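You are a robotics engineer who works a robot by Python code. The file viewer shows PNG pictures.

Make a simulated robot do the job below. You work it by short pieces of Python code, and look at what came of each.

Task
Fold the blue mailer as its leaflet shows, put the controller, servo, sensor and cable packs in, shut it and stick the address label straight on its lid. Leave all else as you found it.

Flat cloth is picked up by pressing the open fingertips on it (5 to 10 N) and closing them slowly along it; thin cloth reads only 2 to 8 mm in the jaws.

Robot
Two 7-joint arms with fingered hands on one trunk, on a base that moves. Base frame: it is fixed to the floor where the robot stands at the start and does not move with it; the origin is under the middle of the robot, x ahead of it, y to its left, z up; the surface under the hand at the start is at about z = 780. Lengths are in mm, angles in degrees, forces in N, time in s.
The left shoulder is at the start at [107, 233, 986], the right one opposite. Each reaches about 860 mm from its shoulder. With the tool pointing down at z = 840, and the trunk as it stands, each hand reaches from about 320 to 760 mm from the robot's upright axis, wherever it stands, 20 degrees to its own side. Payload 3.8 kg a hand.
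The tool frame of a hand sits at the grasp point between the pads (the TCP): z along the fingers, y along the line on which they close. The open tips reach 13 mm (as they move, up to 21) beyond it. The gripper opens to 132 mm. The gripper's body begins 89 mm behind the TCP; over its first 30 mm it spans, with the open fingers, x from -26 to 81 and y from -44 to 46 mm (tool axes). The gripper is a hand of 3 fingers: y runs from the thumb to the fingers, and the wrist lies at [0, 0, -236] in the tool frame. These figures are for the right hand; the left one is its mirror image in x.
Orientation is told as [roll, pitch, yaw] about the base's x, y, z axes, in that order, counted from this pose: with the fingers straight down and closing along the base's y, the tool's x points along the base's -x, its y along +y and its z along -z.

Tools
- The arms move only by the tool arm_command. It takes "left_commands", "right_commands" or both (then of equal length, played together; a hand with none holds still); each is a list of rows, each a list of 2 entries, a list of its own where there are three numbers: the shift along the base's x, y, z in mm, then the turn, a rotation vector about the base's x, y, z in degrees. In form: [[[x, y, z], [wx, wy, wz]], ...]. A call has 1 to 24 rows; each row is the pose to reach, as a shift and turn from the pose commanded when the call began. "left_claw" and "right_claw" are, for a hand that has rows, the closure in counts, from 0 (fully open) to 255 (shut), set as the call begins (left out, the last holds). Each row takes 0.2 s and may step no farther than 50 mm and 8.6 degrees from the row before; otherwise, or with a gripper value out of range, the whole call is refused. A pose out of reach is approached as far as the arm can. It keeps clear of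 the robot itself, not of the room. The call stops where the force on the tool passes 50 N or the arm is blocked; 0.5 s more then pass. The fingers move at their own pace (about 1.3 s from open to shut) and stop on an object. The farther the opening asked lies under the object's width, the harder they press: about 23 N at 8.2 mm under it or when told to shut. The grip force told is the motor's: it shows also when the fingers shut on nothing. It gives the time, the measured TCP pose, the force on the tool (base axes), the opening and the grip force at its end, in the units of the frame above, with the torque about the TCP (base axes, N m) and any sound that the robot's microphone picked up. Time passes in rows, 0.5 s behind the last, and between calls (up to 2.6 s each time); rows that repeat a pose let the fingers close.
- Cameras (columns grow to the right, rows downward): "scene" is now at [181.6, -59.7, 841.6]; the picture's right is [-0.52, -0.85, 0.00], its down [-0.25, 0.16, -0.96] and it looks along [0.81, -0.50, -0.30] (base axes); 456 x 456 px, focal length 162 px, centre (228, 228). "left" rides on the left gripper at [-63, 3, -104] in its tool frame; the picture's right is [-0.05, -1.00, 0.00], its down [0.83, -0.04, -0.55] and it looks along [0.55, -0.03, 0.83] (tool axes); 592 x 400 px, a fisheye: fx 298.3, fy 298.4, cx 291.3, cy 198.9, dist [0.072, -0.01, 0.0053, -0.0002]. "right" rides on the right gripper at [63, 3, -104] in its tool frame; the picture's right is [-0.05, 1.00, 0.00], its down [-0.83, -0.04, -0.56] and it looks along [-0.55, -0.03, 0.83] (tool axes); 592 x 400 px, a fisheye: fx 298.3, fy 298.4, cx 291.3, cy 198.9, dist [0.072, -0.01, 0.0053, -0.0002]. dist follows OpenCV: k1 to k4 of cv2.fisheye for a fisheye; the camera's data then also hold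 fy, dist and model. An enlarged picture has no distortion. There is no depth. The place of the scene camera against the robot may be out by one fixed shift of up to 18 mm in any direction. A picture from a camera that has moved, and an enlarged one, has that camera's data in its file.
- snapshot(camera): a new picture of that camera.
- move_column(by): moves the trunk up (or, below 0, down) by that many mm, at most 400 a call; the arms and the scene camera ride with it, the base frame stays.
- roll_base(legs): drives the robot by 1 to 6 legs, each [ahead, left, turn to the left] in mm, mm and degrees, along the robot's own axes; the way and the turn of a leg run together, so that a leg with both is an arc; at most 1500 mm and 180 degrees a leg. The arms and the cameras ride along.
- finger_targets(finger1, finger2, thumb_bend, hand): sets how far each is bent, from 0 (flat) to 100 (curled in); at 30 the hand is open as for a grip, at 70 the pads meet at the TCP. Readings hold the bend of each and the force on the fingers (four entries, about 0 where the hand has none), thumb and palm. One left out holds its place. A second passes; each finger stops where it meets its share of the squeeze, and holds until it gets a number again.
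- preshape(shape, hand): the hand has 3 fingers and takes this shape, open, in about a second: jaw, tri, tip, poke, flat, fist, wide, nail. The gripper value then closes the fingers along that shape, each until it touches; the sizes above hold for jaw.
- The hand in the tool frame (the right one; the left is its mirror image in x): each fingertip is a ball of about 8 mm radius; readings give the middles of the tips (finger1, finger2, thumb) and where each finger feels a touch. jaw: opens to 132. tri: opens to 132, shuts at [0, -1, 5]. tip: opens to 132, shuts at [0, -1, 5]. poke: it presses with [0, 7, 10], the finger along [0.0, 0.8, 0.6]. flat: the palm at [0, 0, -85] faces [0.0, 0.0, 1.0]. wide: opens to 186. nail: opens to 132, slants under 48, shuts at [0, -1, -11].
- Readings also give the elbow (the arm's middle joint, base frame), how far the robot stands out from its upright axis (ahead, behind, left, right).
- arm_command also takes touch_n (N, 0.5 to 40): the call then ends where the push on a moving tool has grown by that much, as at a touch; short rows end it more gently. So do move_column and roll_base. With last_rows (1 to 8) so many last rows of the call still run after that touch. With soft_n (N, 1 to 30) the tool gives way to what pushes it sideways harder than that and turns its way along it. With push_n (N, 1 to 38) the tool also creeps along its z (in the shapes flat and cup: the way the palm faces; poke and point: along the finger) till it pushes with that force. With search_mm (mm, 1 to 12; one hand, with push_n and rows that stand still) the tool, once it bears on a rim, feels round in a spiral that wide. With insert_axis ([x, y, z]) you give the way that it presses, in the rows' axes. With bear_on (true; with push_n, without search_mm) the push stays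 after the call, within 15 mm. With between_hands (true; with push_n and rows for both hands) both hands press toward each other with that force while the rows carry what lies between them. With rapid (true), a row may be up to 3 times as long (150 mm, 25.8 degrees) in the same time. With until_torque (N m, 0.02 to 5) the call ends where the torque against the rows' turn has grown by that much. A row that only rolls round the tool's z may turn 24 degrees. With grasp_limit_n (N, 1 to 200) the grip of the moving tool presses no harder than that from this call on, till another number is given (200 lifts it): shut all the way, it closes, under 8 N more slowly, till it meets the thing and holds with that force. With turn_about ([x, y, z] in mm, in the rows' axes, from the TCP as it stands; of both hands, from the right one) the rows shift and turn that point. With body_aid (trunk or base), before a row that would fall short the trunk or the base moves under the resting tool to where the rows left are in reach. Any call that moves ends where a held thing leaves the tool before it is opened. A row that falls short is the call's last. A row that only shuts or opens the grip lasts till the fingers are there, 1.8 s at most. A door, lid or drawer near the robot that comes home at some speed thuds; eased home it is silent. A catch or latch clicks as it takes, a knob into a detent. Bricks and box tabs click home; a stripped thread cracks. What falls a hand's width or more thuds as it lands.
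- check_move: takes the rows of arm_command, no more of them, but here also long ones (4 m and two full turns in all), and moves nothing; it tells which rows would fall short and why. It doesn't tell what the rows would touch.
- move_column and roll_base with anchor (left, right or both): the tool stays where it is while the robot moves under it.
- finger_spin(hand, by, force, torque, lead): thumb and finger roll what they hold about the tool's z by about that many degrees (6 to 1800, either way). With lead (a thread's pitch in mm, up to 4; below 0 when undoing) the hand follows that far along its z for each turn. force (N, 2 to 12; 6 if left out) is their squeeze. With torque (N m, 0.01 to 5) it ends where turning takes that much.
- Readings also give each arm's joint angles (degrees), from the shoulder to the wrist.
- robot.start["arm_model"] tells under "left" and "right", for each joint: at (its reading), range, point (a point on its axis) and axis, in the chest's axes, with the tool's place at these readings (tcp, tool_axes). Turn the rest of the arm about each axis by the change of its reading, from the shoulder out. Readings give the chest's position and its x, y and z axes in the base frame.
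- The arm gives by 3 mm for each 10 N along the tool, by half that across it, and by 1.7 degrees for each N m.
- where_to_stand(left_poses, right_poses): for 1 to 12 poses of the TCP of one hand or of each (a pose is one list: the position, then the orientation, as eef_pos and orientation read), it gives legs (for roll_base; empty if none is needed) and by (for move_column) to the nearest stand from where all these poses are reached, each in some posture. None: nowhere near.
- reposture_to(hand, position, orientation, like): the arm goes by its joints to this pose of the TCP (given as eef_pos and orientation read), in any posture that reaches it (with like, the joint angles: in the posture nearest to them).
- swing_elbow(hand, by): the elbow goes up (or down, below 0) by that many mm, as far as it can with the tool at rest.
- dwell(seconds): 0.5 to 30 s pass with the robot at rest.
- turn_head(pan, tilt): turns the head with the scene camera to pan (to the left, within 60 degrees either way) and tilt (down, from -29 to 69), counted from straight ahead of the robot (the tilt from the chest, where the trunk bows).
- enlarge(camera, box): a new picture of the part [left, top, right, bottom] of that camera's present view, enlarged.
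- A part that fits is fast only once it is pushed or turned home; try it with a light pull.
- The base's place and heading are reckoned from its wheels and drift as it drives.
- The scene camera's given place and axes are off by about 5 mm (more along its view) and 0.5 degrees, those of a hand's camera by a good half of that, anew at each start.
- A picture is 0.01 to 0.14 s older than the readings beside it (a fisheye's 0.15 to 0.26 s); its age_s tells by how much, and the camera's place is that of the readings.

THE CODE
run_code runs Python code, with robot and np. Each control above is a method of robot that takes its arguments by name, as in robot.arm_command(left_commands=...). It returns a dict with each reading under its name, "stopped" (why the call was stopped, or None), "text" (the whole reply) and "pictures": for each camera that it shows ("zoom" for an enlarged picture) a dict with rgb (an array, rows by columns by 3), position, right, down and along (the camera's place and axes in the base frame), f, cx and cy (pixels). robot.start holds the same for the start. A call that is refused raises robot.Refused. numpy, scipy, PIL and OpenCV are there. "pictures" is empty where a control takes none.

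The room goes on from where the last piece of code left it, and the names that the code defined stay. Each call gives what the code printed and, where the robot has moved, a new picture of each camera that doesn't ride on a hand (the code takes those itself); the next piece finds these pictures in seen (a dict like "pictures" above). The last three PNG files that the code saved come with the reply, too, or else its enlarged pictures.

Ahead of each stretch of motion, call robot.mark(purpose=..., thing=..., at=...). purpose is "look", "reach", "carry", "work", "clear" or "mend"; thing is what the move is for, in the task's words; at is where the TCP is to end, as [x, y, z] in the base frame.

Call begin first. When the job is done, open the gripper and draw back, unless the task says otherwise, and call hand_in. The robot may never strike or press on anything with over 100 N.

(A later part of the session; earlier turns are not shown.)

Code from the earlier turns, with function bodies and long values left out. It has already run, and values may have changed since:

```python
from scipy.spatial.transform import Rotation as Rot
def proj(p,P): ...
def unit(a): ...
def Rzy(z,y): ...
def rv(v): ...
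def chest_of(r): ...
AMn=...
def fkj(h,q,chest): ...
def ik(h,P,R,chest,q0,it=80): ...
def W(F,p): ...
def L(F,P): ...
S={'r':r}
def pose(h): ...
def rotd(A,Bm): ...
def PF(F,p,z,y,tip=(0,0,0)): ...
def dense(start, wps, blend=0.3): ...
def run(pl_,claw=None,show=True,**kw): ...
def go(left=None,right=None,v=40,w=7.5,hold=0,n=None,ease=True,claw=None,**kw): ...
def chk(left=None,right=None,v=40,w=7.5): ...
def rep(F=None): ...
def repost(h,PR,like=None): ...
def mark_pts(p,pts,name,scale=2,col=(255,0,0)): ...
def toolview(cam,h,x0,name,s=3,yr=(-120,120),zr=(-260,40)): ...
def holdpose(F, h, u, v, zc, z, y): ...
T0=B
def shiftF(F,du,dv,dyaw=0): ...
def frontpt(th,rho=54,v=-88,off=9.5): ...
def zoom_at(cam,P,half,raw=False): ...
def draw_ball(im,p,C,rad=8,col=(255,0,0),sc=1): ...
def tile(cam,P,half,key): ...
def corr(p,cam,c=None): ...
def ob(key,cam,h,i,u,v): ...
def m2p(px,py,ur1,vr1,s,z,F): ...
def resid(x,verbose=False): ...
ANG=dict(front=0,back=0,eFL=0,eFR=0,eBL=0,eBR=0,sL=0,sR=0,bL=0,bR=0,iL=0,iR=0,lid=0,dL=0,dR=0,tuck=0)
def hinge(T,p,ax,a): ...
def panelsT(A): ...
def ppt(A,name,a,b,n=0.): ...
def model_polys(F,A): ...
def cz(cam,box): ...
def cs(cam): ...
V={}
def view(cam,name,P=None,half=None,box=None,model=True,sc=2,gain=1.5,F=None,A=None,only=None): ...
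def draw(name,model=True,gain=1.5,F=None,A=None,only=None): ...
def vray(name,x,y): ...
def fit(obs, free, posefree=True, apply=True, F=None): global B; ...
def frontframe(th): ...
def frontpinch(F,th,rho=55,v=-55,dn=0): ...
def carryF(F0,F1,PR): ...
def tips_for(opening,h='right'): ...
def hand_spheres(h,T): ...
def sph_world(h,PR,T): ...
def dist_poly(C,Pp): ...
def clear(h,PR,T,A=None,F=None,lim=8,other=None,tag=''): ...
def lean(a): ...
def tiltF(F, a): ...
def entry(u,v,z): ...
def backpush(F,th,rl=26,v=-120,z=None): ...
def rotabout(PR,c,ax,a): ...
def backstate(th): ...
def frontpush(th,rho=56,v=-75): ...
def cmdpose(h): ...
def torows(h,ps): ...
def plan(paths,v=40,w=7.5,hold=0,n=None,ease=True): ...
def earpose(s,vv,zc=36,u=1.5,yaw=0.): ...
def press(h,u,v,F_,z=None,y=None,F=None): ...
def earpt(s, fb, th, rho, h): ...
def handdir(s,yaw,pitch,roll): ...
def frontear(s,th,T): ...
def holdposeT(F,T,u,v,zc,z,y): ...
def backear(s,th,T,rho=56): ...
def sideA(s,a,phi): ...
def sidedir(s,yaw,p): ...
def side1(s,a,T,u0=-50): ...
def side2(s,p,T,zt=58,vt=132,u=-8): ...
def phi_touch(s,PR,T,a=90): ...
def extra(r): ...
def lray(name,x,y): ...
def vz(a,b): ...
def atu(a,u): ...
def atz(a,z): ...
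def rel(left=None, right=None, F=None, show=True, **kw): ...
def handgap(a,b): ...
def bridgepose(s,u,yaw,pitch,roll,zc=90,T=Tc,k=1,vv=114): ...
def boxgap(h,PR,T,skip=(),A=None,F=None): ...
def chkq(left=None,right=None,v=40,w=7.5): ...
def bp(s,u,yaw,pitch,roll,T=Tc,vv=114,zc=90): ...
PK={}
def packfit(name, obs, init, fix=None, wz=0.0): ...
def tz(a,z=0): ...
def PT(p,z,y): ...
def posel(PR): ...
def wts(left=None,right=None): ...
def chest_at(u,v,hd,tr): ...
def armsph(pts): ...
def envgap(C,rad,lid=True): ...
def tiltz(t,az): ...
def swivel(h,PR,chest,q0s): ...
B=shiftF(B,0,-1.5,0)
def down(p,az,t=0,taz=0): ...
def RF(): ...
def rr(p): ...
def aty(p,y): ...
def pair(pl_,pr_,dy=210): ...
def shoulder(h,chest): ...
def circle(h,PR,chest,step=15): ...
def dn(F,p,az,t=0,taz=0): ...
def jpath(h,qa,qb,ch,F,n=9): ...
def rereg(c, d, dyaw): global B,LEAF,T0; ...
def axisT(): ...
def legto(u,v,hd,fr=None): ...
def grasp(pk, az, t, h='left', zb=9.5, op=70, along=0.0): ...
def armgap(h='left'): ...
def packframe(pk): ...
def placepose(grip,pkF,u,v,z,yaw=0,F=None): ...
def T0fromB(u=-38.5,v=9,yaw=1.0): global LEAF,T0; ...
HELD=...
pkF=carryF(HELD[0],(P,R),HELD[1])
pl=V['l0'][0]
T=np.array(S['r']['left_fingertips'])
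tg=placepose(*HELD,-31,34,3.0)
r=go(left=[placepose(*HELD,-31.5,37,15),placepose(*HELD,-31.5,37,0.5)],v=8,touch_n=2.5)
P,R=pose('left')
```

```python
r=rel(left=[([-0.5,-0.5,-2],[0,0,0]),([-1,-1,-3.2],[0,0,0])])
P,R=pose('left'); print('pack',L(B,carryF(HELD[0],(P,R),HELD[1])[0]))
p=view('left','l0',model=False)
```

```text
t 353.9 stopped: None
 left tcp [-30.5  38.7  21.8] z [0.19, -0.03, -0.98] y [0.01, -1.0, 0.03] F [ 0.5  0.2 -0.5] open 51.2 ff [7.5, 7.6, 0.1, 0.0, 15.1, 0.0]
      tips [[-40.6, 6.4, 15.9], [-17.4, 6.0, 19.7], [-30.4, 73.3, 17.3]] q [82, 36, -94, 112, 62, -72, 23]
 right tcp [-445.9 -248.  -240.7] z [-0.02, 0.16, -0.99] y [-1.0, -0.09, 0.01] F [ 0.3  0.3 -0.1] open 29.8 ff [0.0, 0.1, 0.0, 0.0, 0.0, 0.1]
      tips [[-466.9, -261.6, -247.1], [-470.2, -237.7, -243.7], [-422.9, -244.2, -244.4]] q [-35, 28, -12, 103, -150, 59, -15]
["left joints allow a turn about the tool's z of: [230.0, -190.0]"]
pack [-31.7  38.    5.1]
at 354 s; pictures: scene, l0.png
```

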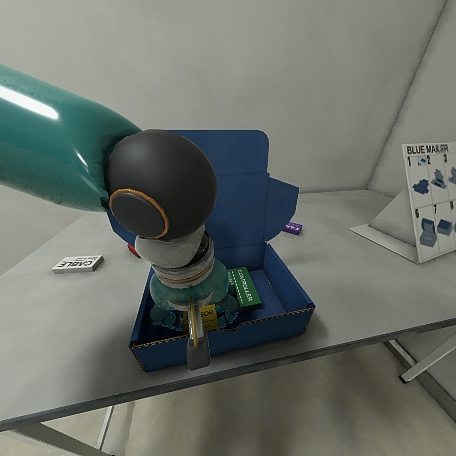

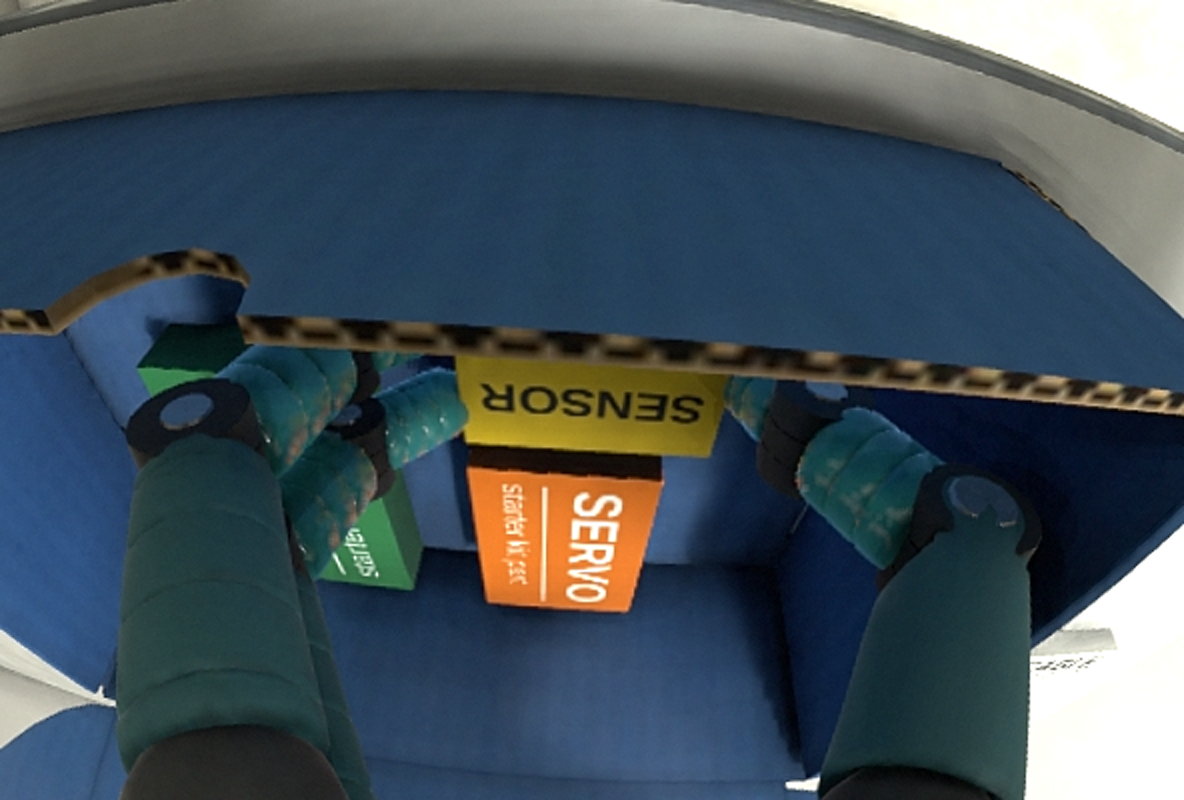

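```python
robot.mark(purpose='clear',thing='sensor pack',at=W(B,[-40,45,125]).round().tolist())
r=rel(left=[([0,0,-1.5],[0,0,0])]*2,left_claw=132)
pk=PK['CABLE']
G=grasp(pk,pk[2]-90,11,op=44,zb=10.5); print(L(T0,G[0]),(T0[1].T@G[1]).round(2))
P,R=pose('left')
def up(PR,dz,du=0,dv=0,F=None):
    F=F or T0; return (PR[0]+F[1]@np.array([du,dv,dz]),PR[1])
mid=(W(T0,[-20,230,140]),Rot.from_rotvec(0.5*Rot.from_matrix(G[1]@R.T).as_rotvec()).as_matrix()@R)
path=[up((P,R),60,-3),up((P,R),108,-5,10),mid,up(G,90,-25,0),up(G,45)]
chk(left=path+[G])
ds=dense((P,R),path)
print([boxgap('left',ds[i],tips_for(66,'left')) for i in range(0,len(ds),max(1,len(ds)//14))])
```

```text
t 354.7 stopped: None
 left tcp [-29.8  37.2  21.4] z [0.19, -0.03, -0.98] y [0.01, -1.0, 0.03] F [0.5 0.9 0.1] open 59.3 ff [0.0, 0.0, 0.0, 0.0, 0.0, 0.1]
      tips [[-40.5, -0.3, 15.8], [-17.0, 0.3, 19.9], [-29.3, 76.8, 15.5]] q [82, 36, -94, 112, 62, -72, 23]
 right tcp [-446.  -248.  -240.7] z [-0.02, 0.16, -0.99] y [-1.0, -0.09, 0.01] F [ 0.3  0.  -0.7] open 29.8 ff [0.0, 0.1, 0.0, 0.0, 0.0, 0.1]
      tips [[-467.0, -261.6, -247.1], [-470.3, -237.7, -243.7], [-423.0, -244.2, -244.4]] q [-35, 28, -12, 103, -150, 59, -15]
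["left joints allow a turn about the tool's z of: [230.0, -200.0]"]
[133.4 339.1  16.3] [[-0.1 -1.  -0.1]
 [-1.   0.1 -0.2]
 [ 0.2  0.  -1. ]]
20 rows; every row is in reach
left fingertips at the last pose, as now bent (base frame): [[425.0, 182.0, 791.0], [427.0, 158.0, 795.0], [503.0, 176.0, 791.0]]
[(4.5, np.str_('f1tip'), 'base'), (17.8, np.str_('thJ3'), 'iL'), (37.9, np.str_('thtip'), 'bL'), (38.1, np.str_('thtip'), 'bL'), (46.1, np.str_('thtip'), 'bL'), (42.9, np.str_('f1tip'), 'iL'), (47.5, np.str_('f1tip'), 'sL'), (60.4, np.str_('thtip'), 'dL'), (63.4, np.str_('block'), 'dL'), (61.7, np.str_('block'), 'dL'), (69.2, np.str_('f2tip'), 'dL'), (85.9, np.str_('f2tip'), 'dL'), (99, '', ''), (99, '', ''), (99, '', '')]
at 355 s; pictures: scene
```

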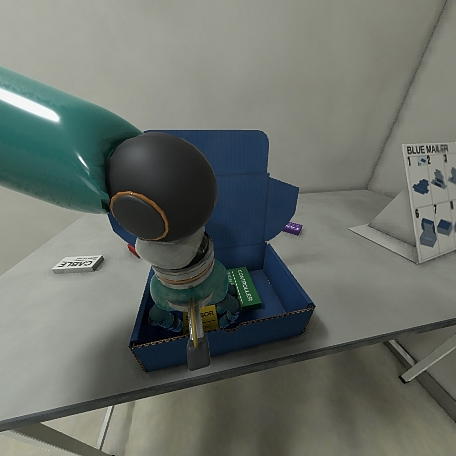

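```python
robot.mark(purpose='reach',thing='cable pack',at=G[0].round().tolist())
go(left=path,v=44,w=8)
p=view('scene','s1',P=[0,0,60],half=90,model=False)
p=view('left','l0',model=False,gain=1.0)
```

```text
t 358.6 stopped: None
 left tcp [175.9 328.4  64.5] z [-0.05, -0.17, -0.98] y [-0.99, 0.12, 0.03] F [-0.3 -1.  -0.2] open 63.1 ff [0.0, 0.0, 0.0, 0.0, 0.1, 0.0]
      tips [[137.4, 344.3, 59.0], [135.2, 320.9, 62.8], [216.4, 322.8, 59.1]] q [75, 67, -86, 70, 109, -66, -161]
 right tcp [-445.8 -248.  -240.7] z [-0.02, 0.16, -0.99] y [-1.0, -0.09, 0.01] F [ 0.2 -0.4 -0.6] open 29.8 ff [0.0, 0.1, 0.0, 0.0, 0.0, 0.0]
      tips [[-466.8, -261.6, -247.1], [-470.1, -237.8, -243.7], [-422.8, -244.2, -244.4]] q [-35, 28, -12, 103, -150, 59, -15]
at 359 s; pictures: scene, s1.png, l0.png
```

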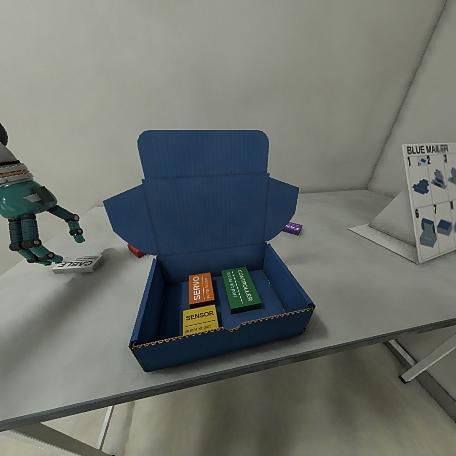

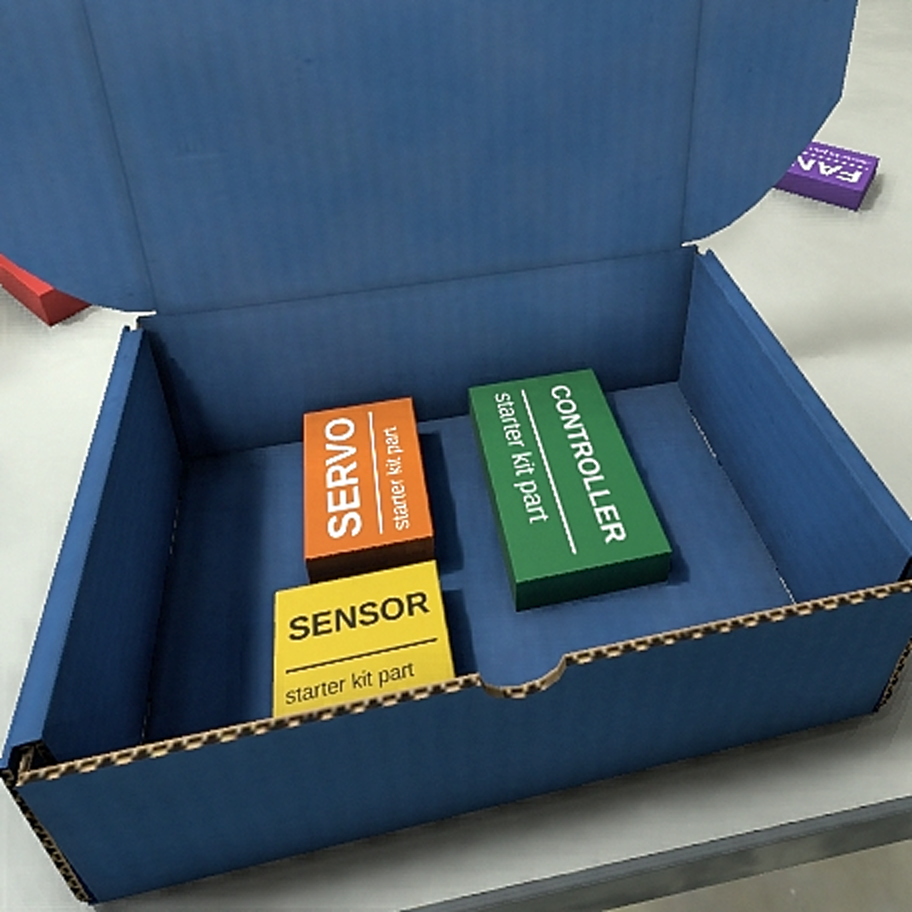

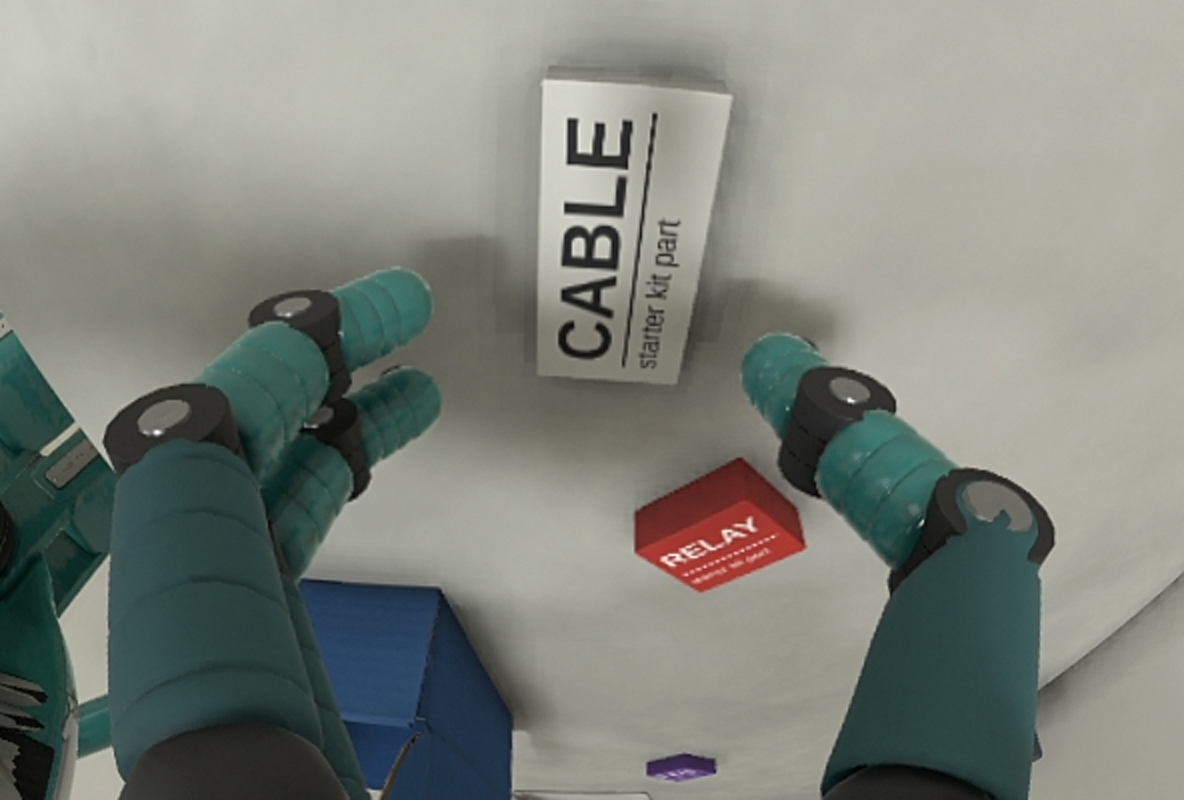

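```python
pk=packfit('CABLE',[('l0',542,80,-1,1,1),('l0',732,96,1,1,1),('l0',678,384,1,-1,1),('l0',538,375,-1,-1,1)],PK['CABLE'],fix=[0,0,0,0.002,0.002,1.0])
G=grasp(pk,pk[2]-90,11,op=44,zb=10.0,along=-6); print(L(T0,G[0]))
r=go(left=[up(G,25),G],v=18,claw={'left':140},touch_n=4)
r=rel(left=[([0,0,0],[0,0,0])]*3,left_claw=225,grasp_limit_n=15)
p=view('left','l0',model=False,gain=1.0)
```

```text
CABLE [136.2 339.9  -6.1  42.7  87.1  14.8] res [0.1 0.1 0.1 0.1]
[136.1 340.9  15.8]
t 360.9 stopped: None
 left tcp [182.  328.1  16.4] z [-0.06, -0.17, -0.98] y [-0.99, 0.12, 0.04] F [-0.4 -0.3  0.8] open 58.9 ff [0.0, 0.0, 0.1, 0.0, 0.8, 0.0]
      tips [[146.6, 344.1, 10.8], [144.2, 319.6, 14.7], [220.2, 322.7, 10.6]] q [71, 61, -85, 62, 109, -64, -165]
 right tcp [-445.9 -248.  -240.7] z [-0.02, 0.16, -0.99] y [-1.0, -0.09, 0.01] F [-0.9 -0.6  0.7] open 29.8 ff [0.1, 0.0, 0.1, 0.1, 0.1, 0.0]
      tips [[-466.9, -261.6, -247.1], [-470.2, -237.7, -243.7], [-422.9, -244.2, -244.4]] q [-35, 28, -12, 103, -150, 59, -15]
t 362.2 stopped: None
 left tcp [181.7 328.2  16.1] z [-0.06, -0.17, -0.98] y [-0.99, 0.12, 0.04] F [ 1.1 -0.3  1.6] open 39.0 ff [6.8, 6.9, 0.0, 0.0, 15.4, 0.0]
      tips [[155.5, 342.6, 10.5], [152.9, 319.0, 13.8], [210.3, 324.3, 11.4]] q [71, 61, -86, 63, 109, -64, -165]
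 right tcp [-446.  -248.  -240.7] z [-0.02, 0.16, -0.99] y [-1.0, -0.09, 0.01] F [ 0.1 -0.7  0.5] open 29.8 ff [0.0, 0.0, 0.0, 0.0, 0.0, 0.0]
      tips [[-467.0, -261.6, -247.1], [-470.3, -237.7, -243.7], [-423.0, -244.2, -244.4]] q [-35, 28, -12, 103, -150, 59, -15]
["left joints allow a turn about the tool's z of: [0.0, -360.0]"]
at 362 s; pictures: scene, l0.png
```

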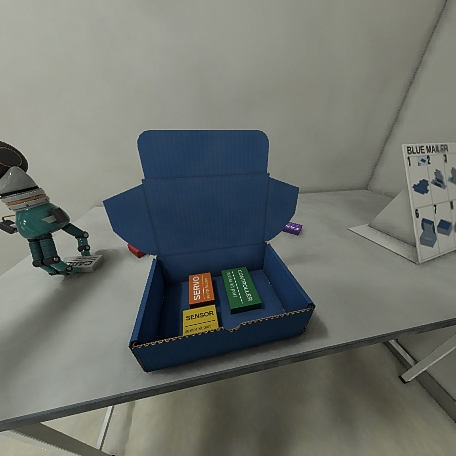

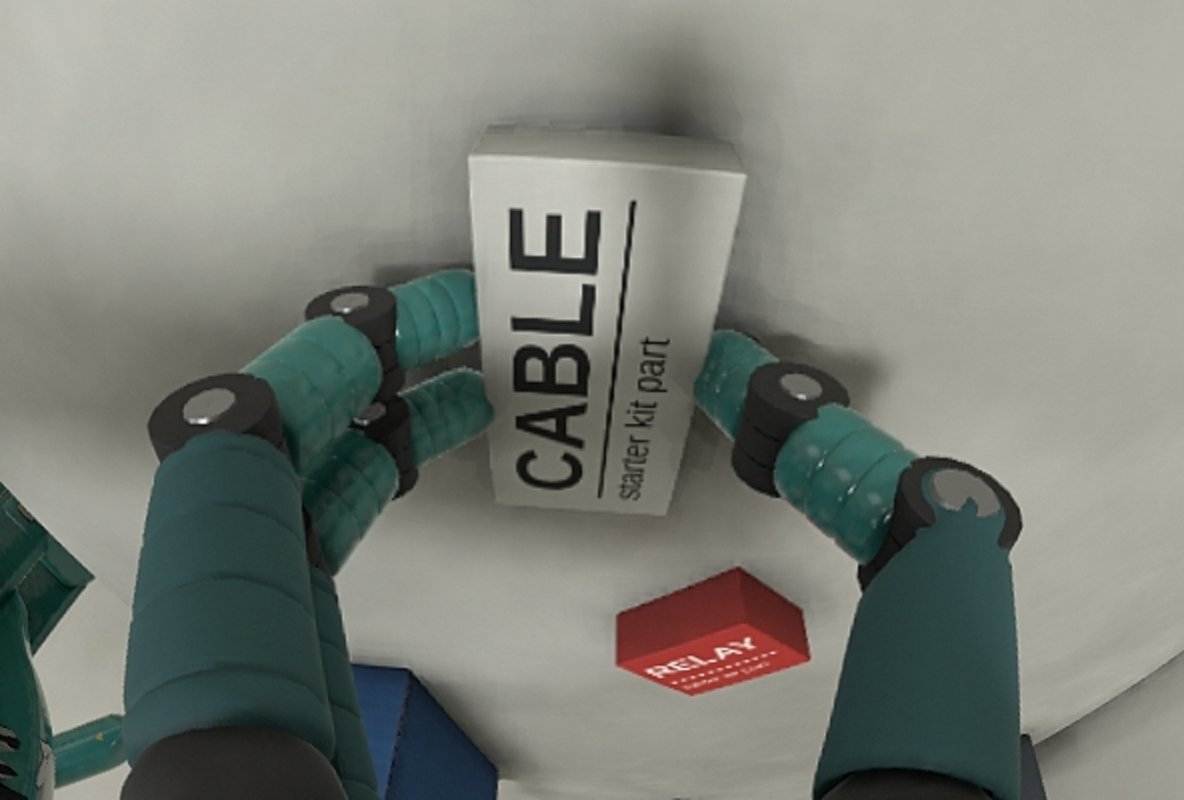

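```python
pk=packfit('CABLE',[('l0',468,155,-1,1,1),('l0',746,174,1,1,1),('l0',667,515,1,-1,1),('l0',496,503,-1,-1,1)],PK['CABLE'],fix=[0,0,0,0.002,0.002,1.0])
HELD=(pose('left'),packframe([pk[0],pk[1],pk[2]-90]))
T=np.array(S['r']['left_fingertips'])
P,R=pose('left'); tg=placepose(*HELD,19,-42,20)
mid=placepose(*HELD,10,270,125,yaw=-50)
path=[up((P,R),40),up((P,R),85,-30,0),mid,placepose(*HELD,-14,140,125,yaw=-8),placepose(*HELD,2,-15,112),placepose(*HELD,14,-42,80),placepose(*HELD,19,-42,38)]
chk(left=path+[tg])
ds=dense((P,R),path+[tg])
print([boxgap('left',ds[i],T) for i in range(0,len(ds),max(1,len(ds)//20))], boxgap('left',tg,tips_for(55,'left')))
# pack corners vs box
mp=model_polys(B,ANG); mins=[]
for i in range(0,len(ds),max(1,len(ds)//30)):
    Fk=carryF(HELD[0],ds[i],HELD[1]); C=np.array([W(Fk,[a*44,b*22,c]) for a in(-1,0,1) for b in(-1,1) for c in (0,15)])
    mins.append(min((round(float(dist_poly(C,Pp).min())),k) for k,Pp in mp.items() if not k.startswith('slot')))
print(mins)
```

```text
CABLE [136.2 337.8  -5.8  43.5  89.4  14.8] res [0.  0.1 0.1 0.1]
22 rows; every row is in reach
left fingertips at the last pose, as now bent (base frame): [[372.0, -249.0, 807.0], [395.0, -244.0, 811.0], [373.0, -191.0, 807.0]]
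[(99, '', ''), (99, '', ''), (99, '', ''), (99, '', ''), (99, '', ''), (99, '', ''), (97.0, np.str_('block'), 'dL'), (96.8, np.str_('block'), 'dL'), (99, '', ''), (97.0, np.str_('f2tip'), 'dL'), (86.5, np.str_('f2tip'), 'dL'), (78.6, np.str_('f2tip'), 'sL'), (63.6, np.str_('f2tip'), 'sL'), (53.1, np.str_('f1tip'), 'bL'), (48.4, np.str_('f1tip'), 'bL'), (47.7, np.str_('thtip'), 'bL'), (47.8, np.str_('thtip'), 'iL'), (61.7, np.str_('block'), 'tuck'), (54.9, np.str_('block'), 'lid'), (31.0, np.str_('f1J3'), 'bR'), (13.1, np.str_('f1J2'), 'bR')] (8.9, np.str_('f1J2'), 'bR')
[(176, 'dL'), (161, 'dL'), (145, 'dL'), (129, 'dL'), (117, 'dL'), (106, 'dL'), (96, 'dL'), (88, 'dL'), (81, 'dL'), (76, 'dL'), (73, 'dL'), (73, 'dL'), (75, 'dL'), (79, 'dL'), (71, 'dL'), (63, 'dL'), (55, 'dL'), (49, 'dL'), (45, 'dL'), (43, 'dL'), (45, 'dL'), (47, 'bL'), (47, 'bL'), (44, 'bL'), (44, 'bL'), (42, 'lid'), (39, 'lid'), (37, 'lid'), (29, 'lid'), (21, 'back'), (17, 'back')]
at 362 s; pictures: scene
```

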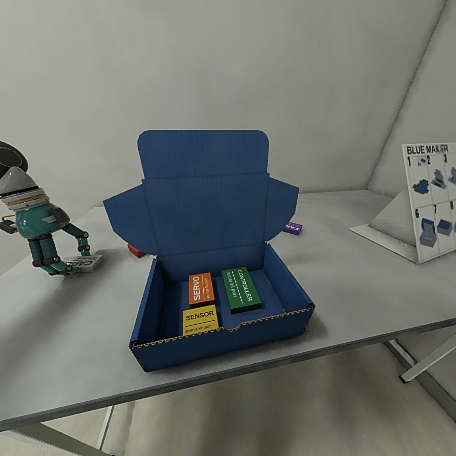

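```python
robot.mark(purpose='carry',thing='cable pack',at=tg[0].round().tolist())
path[-1]=placepose(*HELD,22,-42,30)
go(left=path,v=42,w=7.5)
P,R=pose('left'); print('pack',L(B,carryF(HELD[0],(P,R),HELD[1])[0]))
p=view('left','l0',model=False,gain=1.3)
```

```text
t 367.0 stopped: None
 left tcp [ 21.2 -39.7  43.7] z [0.19, -0.06, -0.98] y [-0.01, -1.0, 0.05] F [ 0.3  0.  -0.5] open 38.8 ff [6.9, 6.8, 0.0, 0.1, 13.6, 0.0]
      tips [[9.9, -67.4, 38.4], [33.6, -67.2, 41.9], [22.3, -12.0, 38.3]] q [87, 26, -90, 93, 70, -70, 11]
 right tcp [-445.7 -248.  -240.7] z [-0.02, 0.16, -0.99] y [-1.0, -0.09, 0.01] F [ 0.1 -0.   0.6] open 29.8 ff [0.0, 0.0, 0.1, 0.0, 0.0, 0.0]
      tips [[-466.7, -261.6, -247.1], [-470.0, -237.8, -243.7], [-422.7, -244.2, -244.4]] q [-35, 28, -12, 103, -150, 59, -15]
pack [ 24.  -40.9  27.6]
at 367 s; pictures: scene, l0.png
```

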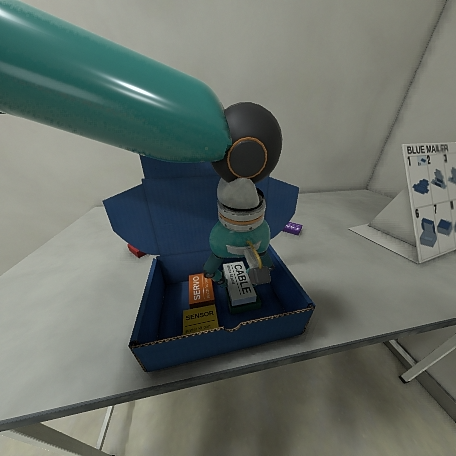

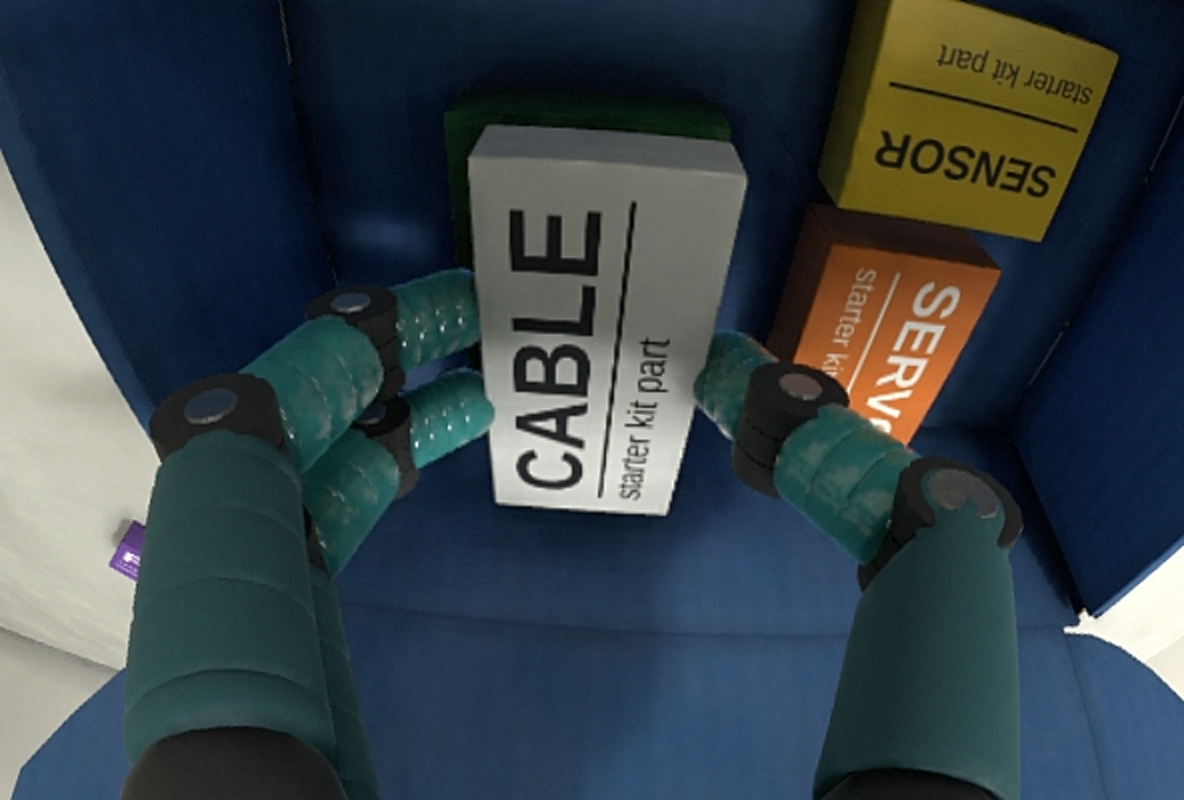

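```python
r=rel(left=[([0,-0.5,-3.5],[0,0,0]),([0,-1,-6.5],[0,0,0]),([0,-1,-8.5],[0,0,0])])
P,R=pose('left'); print('pack',L(B,carryF(HELD[0],(P,R),HELD[1])[0]))
robot.mark(purpose='clear',thing='cable pack',at=W(B,[-10,-20,130]).round().tolist())
r=rel(left=[([0,0,0],[0,0,0])]*2,left_claw=150)
p=view('left','l0',model=False,gain=1.3)
p=view('scene','leaf',box=[395,135,456,275],model=False,gain=1.1)
```

```text
t 368.1 stopped: None
 left tcp [ 20.  -40.9  38. ] z [0.19, -0.06, -0.98] y [-0.01, -1.0, 0.05] F [0.3 0.4 2.6] open 39.0 ff [7.8, 7.0, 0.1, 0.1, 14.3, 0.1]
      tips [[8.7, -68.6, 32.7], [32.5, -68.4, 36.2], [21.1, -13.2, 32.6]] q [86, 25, -91, 92, 70, -70, 12]
 right tcp [-446.2 -248.  -240.8] z [-0.02, 0.16, -0.99] y [-1.0, -0.09, 0.01] F [ 0.1 -0.  -0.6] open 29.8 ff [0.1, 0.0, 0.0, 0.0, 0.0, 0.1]
      tips [[-467.2, -261.6, -247.2], [-470.5, -237.7, -243.8], [-423.2, -244.1, -244.5]] q [-35, 28, -12, 103, -150, 59, -15]
["left joints allow a turn about the tool's z of: [190.0, -210.0]"]
pack [ 22.9 -42.1  21.9]
t 369.4 stopped: None
 left tcp [ 20.5 -40.3  35.9] z [0.19, -0.06, -0.98] y [-0.01, -1.0, 0.05] F [0.3 0.  0.1] open 54.8 ff [0.0, 0.0, 0.0, 0.0, 0.1, 0.1]
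      tips [[9.0, -76.9, 31.0], [32.7, -75.8, 35.2], [21.2, -4.4, 29.8]] q [86, 25, -91, 92, 70, -70, 12]
 right tcp [-445.8 -248.  -240.7] z [-0.02, 0.16, -0.99] y [-1.0, -0.09, 0.01] F [-0.4 -0.4 -0.4] open 29.8 ff [0.1, 0.1, 0.0, 0.0, 0.0, 0.0]
      tips [[-466.8, -261.6, -247.1], [-470.1, -237.8, -243.7], [-422.8, -244.2, -244.4]] q [-35, 28, -12, 103, -150, 59, -15]
["left joints allow a turn about the tool's z of: [190.0, -210.0]"]
at 369 s; pictures: scene, l0.png, leaf.png
```

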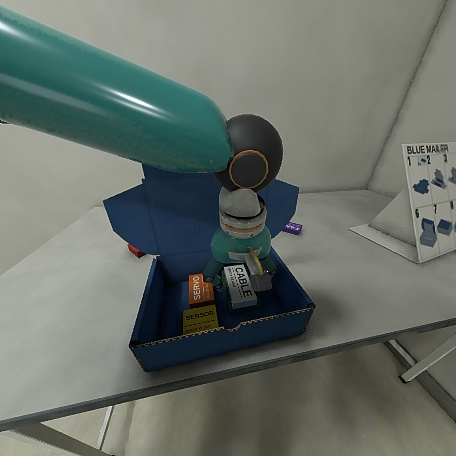

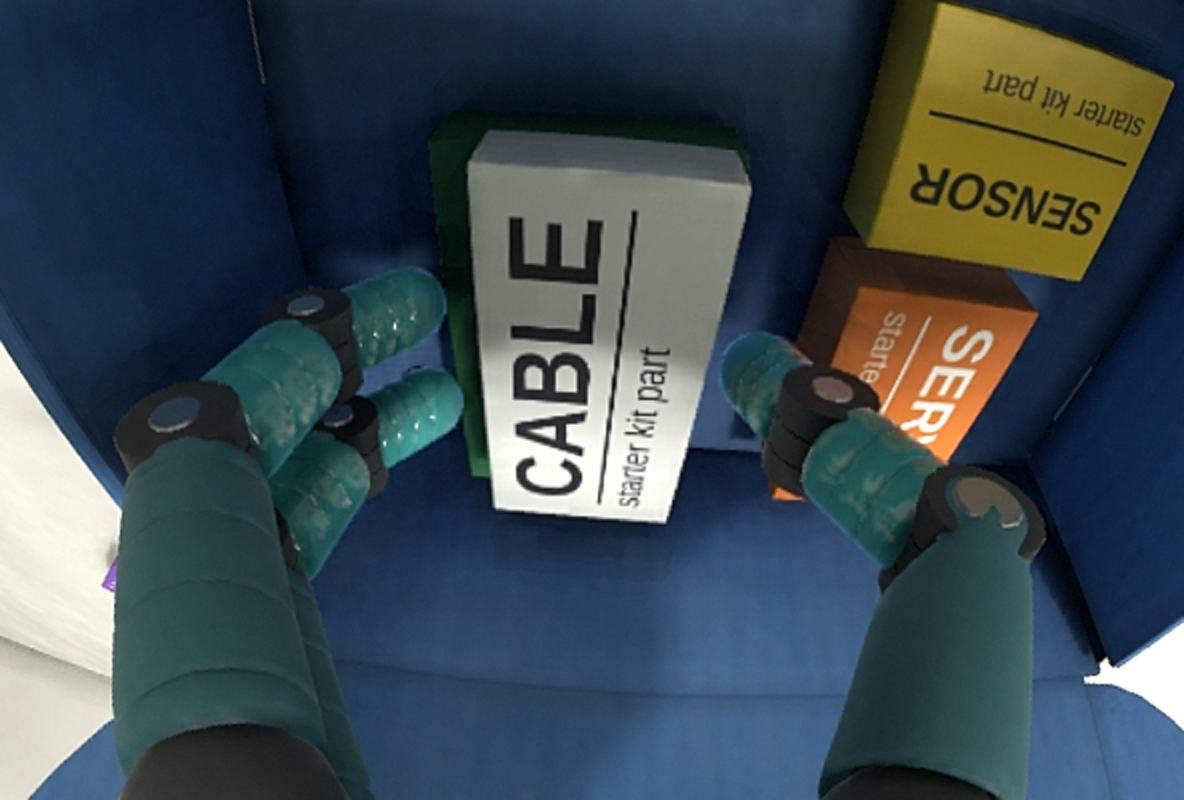

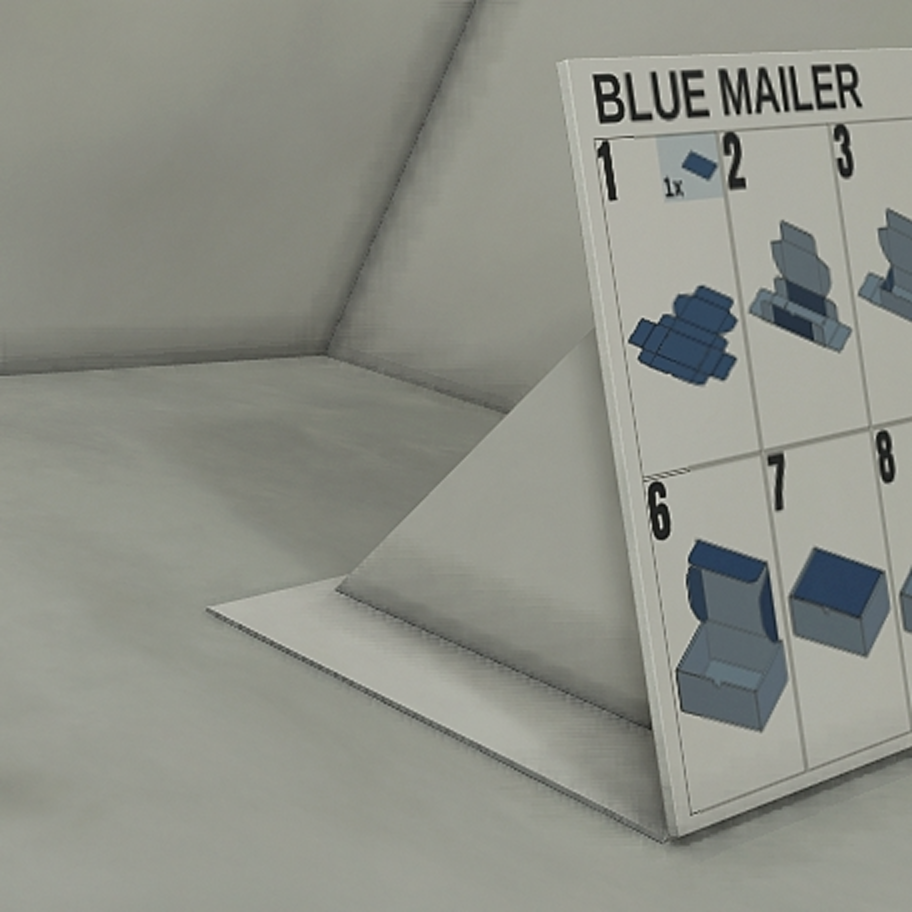

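```python
print(AMn['left']['rg'].tolist(), AMn['right']['rg'].tolist())
def AA(**k): A=dict(ANG); A.update(k); return A
def pinch(h,A,panel,a,b,zd,F=None,tx=0,lead=0):
    # tips' middle at (a,b) of the panel, tool z along in-plane direction zd, fingers on the outer face
    F=F or B; Rp,t=panelsT(A)[panel]; z=Rp@unit(np.array([zd[0],zd[1],0.])); y=-Rp[:,2]
    R=F[1]@Rzy(z,y); s=1 if h=='left' else -1
    R=rv(R[:,0]*tx*s)@R
    if lead: R=rv(R[:,2]*lead*s)@R
    return (W(F,ppt(A,panel,a,b))-R@np.array([0,-0.5,5.]),R)
def tuckP(h,th,al,g=15,tx=0,s_=36,d=16,**k):
    s=1 if h=='left' else -1
    return pinch(h,AA(lid=th,tuck=al),'tuck',301+s_,s*(104-d),(-np.sin(np.radians(g)),-s*np.cos(np.radians(g))),tx=tx,**k)
def dustP(h,th,ph,g=32,r=108,w=46,tx=0,**k):
    s=1 if h=='left' else -1; n='dL' if s>0 else 'dR'
    return pinch(h,AA(lid=th,**{n:ph}),n,152+r,s*(108+w),(-np.cos(np.radians(g)),-s*np.sin(np.radians(g))),tx=tx,**k)
def study(u0,tr,seq,h='left',q0=None):
    ch=chest_at(u0,9,1,tr); q=np.array(q0 if q0 is not None else [80,50,-90,90,60,-70,0.]); Fa=(W(T0,[u0,9,0]),T0[1]@rv([0,0,1]))
    for nm,PR in seq:
        q,e,pts=ik(h,PR[0],PR[1],ch,q,it=120)
        print(f"  {nm:14s} err {e:5.1f} q {q.round().astype(int).tolist()} wrist {L(Fa,pts[5]).round().astype(int).tolist()} elbow {L(Fa,pts[3]).round().astype(int).tolist()} D {np.linalg.norm(pts[5]-pts[1]):.0f}")
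seq=[('tuck0',tuckP('left',0,0)),('tuck45',tuckP('left',10,45)),('tuck100',tuckP('left',5,100)),('dust0',dustP('left',0,0)),('dust45',dustP('left',0,45)),('dust92',dustP('left',0,92)),('lid25',dustP('left',25,92)),('lid40',dustP('left',40,92)),('lid52',dustP('left',52,92))]
for u0,tr in [(-520,200),(-570,200),(-600,100),(-630,0)]:
    print(u0,tr); study(u0,tr,seq)
```

```text
[[-66.0, 170.0], [-23.0, 147.0], [-147.0, 147.0], [2.0, 144.0], [-164.0, 164.0], [-115.0, 115.0], [-172.0, 172.0]] [[-66.0, 170.0], [-23.0, 147.0], [-147.0, 147.0], [2.0, 144.0], [-164.0, 164.0], [-115.0, 115.0], [-172.0, 172.0]]
-520 200
  tuck0          err   0.0 q [57, 33, -12, 66, 110, -83, 24] wrist [570, 313, 324] elbow [285, 361, 246] D 552
  tuck45         err   0.0 q [36, 30, -3, 96, 101, -69, -18] wrist [462, 313, 284] elbow [197, 381, 162] D 460
  tuck100        err   0.0 q [31, 19, 4, 89, 104, -70, -81] wrist [457, 313, 204] elbow [170, 330, 123] D 482
  dust0          err   0.0 q [75, 50, -51, 70, 105, -82, 32] wrist [572, 274, 389] elbow [305, 404, 357] D 542
  dust45         err   0.0 q [73, 63, -57, 107, 80, -63, 105] wrist [449, 223, 393] elbow [267, 459, 378] D 419
  dust92         err   0.0 q [62, 33, -38, 112, 38, -109, 154] wrist [398, 94, 395] elbow [301, 342, 259] D 397
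  lid25          err   0.0 q [20, -4, -24, 130, -24, -91, 111] wrist [279, 94, 296] elbow [98, 203, 84] D 317
  lid40          err   0.0 q [3, -1, -31, 129, -37, -62, 119] wrist [232, 94, 216] elbow [4, 223, 72] D 321
  lid52          err   0.0 q [-9, -6, -28, 121, -53, -32, 130] wrist [210, 94, 144] elbow [-64, 197, 83] D 356
-570 200
  tuck0          err   0.0 q [69, 29, -11, 42, 107, -89, 14] wrist [620, 312, 324] elbow [323, 320, 292] D 600
  tuck45         err   0.0 q [44, 28, -3, 82, 101, -72, -24] wrist [512, 312, 284] elbow [235, 359, 182] D 506
  tuck100        err   0.0 q [39, 18, 5, 76, 104, -73, -86] wrist [507, 312, 204] elbow [214, 314, 146] D 526
  dust0          err   0.0 q [81, 40, -49, 47, 101, -87, 21] wrist [622, 273, 389] elbow [334, 347, 364] D 591
  dust45         err   0.0 q [75, 57, -57, 93, 82, -64, 96] wrist [499, 222, 393] elbow [288, 433, 372] D 468
  dust92         err   0.0 q [65, 30, -36, 100, 36, -104, 146] wrist [448, 93, 395] elbow [310, 325, 266] D 443
  lid25          err   0.0 q [28, -2, -19, 121, -20, -88, 113] wrist [329, 93, 296] elbow [139, 209, 97] D 357
  lid40          err   0.0 q [12, -1, -26, 122, -33, -61, 120] wrist [282, 93, 216] elbow [52, 222, 74] D 355
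  lid52          err   0.0 q [0, -6, -24, 115, -49, -34, 129] wrist [260, 93, 144] elbow [-12, 198, 75] D 384
-600 100
  tuck0          err   0.0 q [87, 38, -10, 53, 111, -89, 28] wrist [650, 311, 324] elbow [371, 338, 219] D 581
  tuck45         err   0.0 q [63, 37, 0, 91, 102, -72, -8] wrist [542, 311, 284] elbow [303, 378, 117] D 478
  tuck100        err   0.0 q [56, 25, 8, 89, 102, -70, -68] wrist [537, 311, 204] elbow [275, 333, 61] D 483
  dust0          err   0.0 q [105, 51, -54, 52, 110, -92, 28] wrist [652, 272, 389] elbow [375, 359, 320] D 583
  dust45         err   0.0 q [103, 67, -61, 95, 93, -70, 98] wrist [529, 222, 393] elbow [328, 436, 337] D 462
  dust92         err   0.0 q [106, 52, -59, 102, 67, -94, 162] wrist [478, 93, 395] elbow [372, 364, 329] D 436
  lid25          err   0.0 q [56, -7, -9, 128, -24, -106, 101] wrist [359, 93, 296] elbow [237, 152, 30] D 327
  lid40          err   0.0 q [38, -1, -21, 133, -30, -83, 111] wrist [312, 93, 216] elbow [158, 200, -17] D 300
  lid52          err   0.0 q [25, 0, -25, 131, -40, -58, 119] wrist [290, 93, 144] elbow [84, 218, -33] D 312
-630 0
  tuck0          err   0.0 q [110, 43, -12, 47, 112, -92, 35] wrist [680, 311, 324] elbow [416, 327, 184] D 593
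  tuck45         err   0.0 q [86, 45, 0, 89, 104, -74, 2] wrist [572, 311, 284] elbow [369, 380, 75] D 484
  tuck100        err   0.0 q [76, 34, 10, 92, 101, -70, -54] wrist [567, 311, 204] elbow [346, 343, 5] D 473
  dust0          err   0.0 q [130, 50, -58, 38, 111, -102, 27] wrist [682, 272, 389] elbow [409, 321, 279] D 606
  dust45         err   0.0 q [125, 68, -58, 87, 98, -82, 96] wrist [559, 221, 393] elbow [365, 415, 274] D 491
  dust92         err   0.0 q [136, 57, -69, 94, 81, -94, 158] wrist [508, 92, 395] elbow [388, 353, 311] D 466
  lid25          err   2.9 q [102, 47, -37, 126, 35, -115, 160] wrist [389, 92, 296] elbow [404, 347, 141] D 334
  lid40          err   0.0 q [68, -6, -10, 136, -31, -100, 97] wrist [342, 92, 216] elbow [266, 135, -70] D 286
  lid52          err   0.0 q [53, 0, -20, 139, -34, -80, 108] wrist [320, 92, 144] elbow [205, 187, -115] D 274
at 369 s; pictures: none, as the robot has not moved
```

```python
U0=-572; V0=9-(U0*-1-38.5)*np.sin(np.radians(1)); print(V0)
ch=chest_at(U0,V0,1,200); Fa=(W(T0,[U0,V0,0]),T0[1]@rv([0,0,1]))
qa=np.array(S['r']['right_joint angles'])
def tablegap(h,q,ch,T):
    P,A,pts,_=fkj(h,q,ch); nm,C,rad=sph_world(h,(P,A),T); C2,r2=armsph(pts); C=np.r_[C,C2]; rad=np.r_[rad,r2]; c=L(T0,C)
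    d=np.sqrt(np.maximum(-138-c[:,0],0)**2+np.maximum(c[:,2],0)**2+np.maximum(-40-c[:,2],0)**2)-rad
    return round(d.min()), envgap(C,rad)
for p,z,y in [((380,-280,230),(0.35,0.9,-0.25),(1,-0.3,0)),((400,-300,240),(0.5,0.8,-0.25),(1,-0.5,0)),((420,-250,260),(0.2,0.95,-0.25),(1,-0.2,0)),((400,-380,200),(0.8,0.5,-0.3),(0.5,-0.8,0))]:
    PR=PF(Fa,p,z,y); qb,e,pts=ik('right',PR[0],PR[1],ch,[30,28,-3,100,101,-72,-24])
    print(p,qb.round(),round(e,1)); print('  ',jpath('right',qa,qb,ch,Fa)); print('  ',[tablegap('right',qa+(qb-qa)*k,ch,tips_for(40)) for k in np.linspace(0,1,9)])
print('clearances')
Tp=tips_for(3,'left')
for nm,PR,A in [('tuck0',tuckP('left',0,0),AA(lid=0)),('tuck50',tuckP('left',10,50),AA(lid=10,tuck=50)),('tuck100',tuckP('left',3,100),AA(lid=3,tuck=100)),('tuck115',tuckP('left',3,115),AA(lid=3,tuck=115))]+[(f'dust{th}_{ph}',dustP('left',th,ph),AA(lid=th,tuck=62,dL=ph)) for th,ph in [(0,0),(0,45),(0,92),(25,92),(40,92),(50,92),(55,92)]]:
    nmS,C,rad=sph_world('left',PR,Tp); out={}
    for k,Pp in model_polys(B,A).items():
        if k in('tuck','lid','dL','bL','front','sL') and k!=('tuck' if nm.startswith('tuck') else 'dL'):
            d=dist_poly(C,Pp)-rad-1.5; out[k]=(round(d.min()),str(nmS[d.argmin()]))
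    print(nm,out)
```

```text
-0.31085883429075345
(380, -280, 230) [  4.  45.  23. 112. 116. -77.  31.] 0.0
   ([[7, -319, -249], [162, -274, -191], [303, -301, -87], [394, -385, 7], [437, -469, 51], [456, -500, 53], [464, -455, 60], [447, -361, 118], [380, -280, 230]], 272, array([  22., -479.,  173.]), array([ 0.3,  0.9, -0.2]), array([0.1, 0.2, 1. ]))
   [(356, (502, 'leaf')), (244, (422, 'leaf')), (105, (285, 'leaf')), (16, (169, 'leaf')), (20, (113, 'leaf')), (13, (98, 'leaf')), (28, (94, 'leaf')), (97, (164, 'leaf')), (211, (236, 'lid'))]
(400, -300, 240) [  2.  44.  27. 116. 109. -71.  38.] 0.0
   ([[7, -319, -249], [161, -276, -190], [301, -301, -84], [392, -379, 18], [436, -465, 75], [457, -505, 88], [468, -474, 96], [458, -389, 143], [400, -300, 240]], 245, array([  11., -475.,  169.]), array([ 0.5,  0.8, -0.3]), array([0.1, 0.2, 1. ]))
   [(356, (502, 'leaf')), (244, (422, 'leaf')), (106, (286, 'leaf')), (20, (174, 'leaf')), (41, (121, 'leaf')), (45, (107, 'leaf')), (61, (108, 'leaf')), (121, (153, 'leaf')), (220, (234, 'lid'))]
(420, -250, 260) [ 19.  48.  14. 103. 119. -81.  32.] 0.0
   ([[7, -319, -249], [173, -270, -193], [324, -293, -90], [426, -373, 2], [481, -452, 45], [508, -475, 48], [519, -420, 63], [497, -323, 134], [420, -250, 260]], 293, array([ 101., -482.,  194.]), array([ 0.2,  0.9, -0.2]), array([0.1, 0.2, 1. ]))
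   [(356, (502, 'leaf')), (235, (416, 'leaf')), (88, (272, 'leaf')), (-8, (151, 'leaf')), (8, (76, 'leaf')), (8, (54, 'leaf')), (31, (71, 'leaf')), (115, (152, 'leaf')), (238, (191, 'lid'))]
(400, -380, 200) [-11.  38.  33. 123.  92. -57.  49.] 0.0
   ([[7, -319, -249], [144, -278, -192], [272, -298, -92], [358, -369, 12], [398, -455, 82], [412, -515, 110], [420, -519, 116], [423, -465, 138], [400, -380, 200]], 160, array([ -64., -452.,  159.]), array([ 0.8,  0.5, -0.3]), array([0.3, 0.2, 0.9]))
   [(356, (502, 'leaf')), (259, (434, 'leaf')), (136, (310, 'leaf')), (51, (207, 'leaf')), (59, (159, 'leaf')), (72, (155, 'leaf')), (80, (152, 'leaf')), (115, (165, 'leaf')), (179, (224, 'leaf'))]
clearances
tuck0 {'front': (223, 'thJ2'), 'lid': (17, 'f2tip'), 'sL': (166, 'f2tip'), 'bL': (165, 'f2tip'), 'dL': (28, 'f2tip')}
tuck50 {'front': (147, 'thJ2'), 'lid': (17, 'f2tip'), 'sL': (125, 'thJ2'), 'bL': (125, 'thJ2'), 'dL': (27, 'f2tip')}
tuck100 {'front': (124, 'cam'), 'lid': (17, 'f2tip'), 'sL': (87, 'thJ2'), 'bL': (87, 'thJ2'), 'dL': (24, 'f2tip')}
tuck115 {'front': (100, 'cam'), 'lid': (16, 'thJ3'), 'sL': (79, 'thJ2'), 'bL': (79, 'thJ2'), 'dL': (13, 'thJ2')}
dust0_0 {'front': (183, 'thJ3'), 'lid': (27, 'f1tip'), 'tuck': (44, 'f1tip'), 'sL': (101, 'f2tip'), 'bL': (101, 'f2tip')}
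dust0_45 {'front': (156, 'thJ3'), 'lid': (27, 'f1tip'), 'tuck': (36, 'thJ2'), 'sL': (98, 'f2tip'), 'bL': (98, 'f2tip')}
dust0_92 {'front': (140, 'f2tip'), 'lid': (27, 'f1tip'), 'tuck': (13, 'thp'), 'sL': (93, 'f2tip'), 'bL': (93, 'f2tip')}
dust25_92 {'front': (88, 'f2J3'), 'lid': (27, 'f1tip'), 'tuck': (13, 'thp'), 'sL': (61, 'f2tip'), 'bL': (61, 'f2tip')}
dust40_92 {'front': (53, 'f2J3'), 'lid': (27, 'f1tip'), 'tuck': (13, 'thp'), 'sL': (35, 'f2tip'), 'bL': (35, 'f2tip')}
dust50_92 {'front': (30, 'f2m'), 'lid': (27, 'f1tip'), 'tuck': (13, 'thp'), 'sL': (16, 'f2tip'), 'bL': (15, 'f2tip')}
dust55_92 {'front': (20, 'f2m'), 'lid': (27, 'f1tip'), 'tuck': (13, 'thp'), 'sL': (6, 'f2d'), 'bL': (5, 'f2tip')}
at 369 s; pictures: none, as the robot has not moved
```

```python
P,R=pose('left')
RL=PF(RF(),(410,270,235),(0.6,-0.72,-0.35),(0.75,0.65,0))
def slerpR(R0,R1,k): return rv(rotd(R0,R1)*k)@R0
print('turn',np.linalg.norm(rotd(R,RL[1])), L(B,RL[0]))
path=[up((P,R),45,-4,2,F=B),up((P,R),95,-20,15,F=B),(W(B,[-25,90,175]),slerpR(R,RL[1],0.3)),RL]
chk(left=path,w=8)
ds=dense((P,R),path); print([boxgap('left',ds[i],tips_for(55,'left')) for i in range(0,len(ds),max(1,len(ds)//16))])
ch0=chest_of(S['r']); q=np.array(S['r']['left_joint angles'])
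for i in range(0,len(ds),len(ds)//6):
    q,e,pts=ik('left',*ds[i],ch0,q); print(q.round(),round(e,1))
print(legto(U0,V0,1))
```

```text
turn 132.44778576707432 [ 51.8 248.9 235. ]
21 rows; every row is in reach
left fingertips at the last pose, as now bent (base frame): [[389.0, 86.0, 1022.0], [382.0, 91.0, 1000.0], [330.0, 44.0, 1012.0]]
[(10.4, np.str_('f1J2'), 'iR'), (32.5, np.str_('f1d'), 'bR'), (58.6, np.str_('block'), 'tuck'), (60.1, np.str_('block'), 'tuck'), (63.3, np.str_('block'), 'tuck'), (64.8, np.str_('thtip'), 'bL'), (67.5, np.str_('f2J2'), 'tuck'), (56.2, np.str_('f2J2'), 'tuck'), (47.6, np.str_('f2J2'), 'tuck'), (40.0, np.str_('f2J3'), 'dL'), (33.9, np.str_('f2J3'), 'dL'), (29.5, np.str_('f2tip'), 'dL'), (26.2, np.str_('f2tip'), 'dL'), (34.3, np.str_('f2tip'), 'dL'), (49.3, np.str_('f2tip'), 'dL'), (66.7, np.str_('f2tip'), 'dL'), (84.2, np.str_('thtip'), 'dL')]
[ 84.  25. -88.  92.  68. -72.  10.] 0.0
[ 93.  40. -85. 110.  79. -73.  20.] 0.0
[ 82.  62. -74. 126.  83. -64.  30.] 0.0
[ 64.  78. -60. 129.  92. -52.  31.] 0.0
[ 39.  86. -40. 127. 106. -40.  29.] 0.0
[  6.  73.  -2. 124. 106. -45.  37.] 0.0
[ -4.  56.  15. 124. 100. -50.  53.] 0.0
[-121.6, -81.1, 11.8]
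at 369 s; pictures: scene
```

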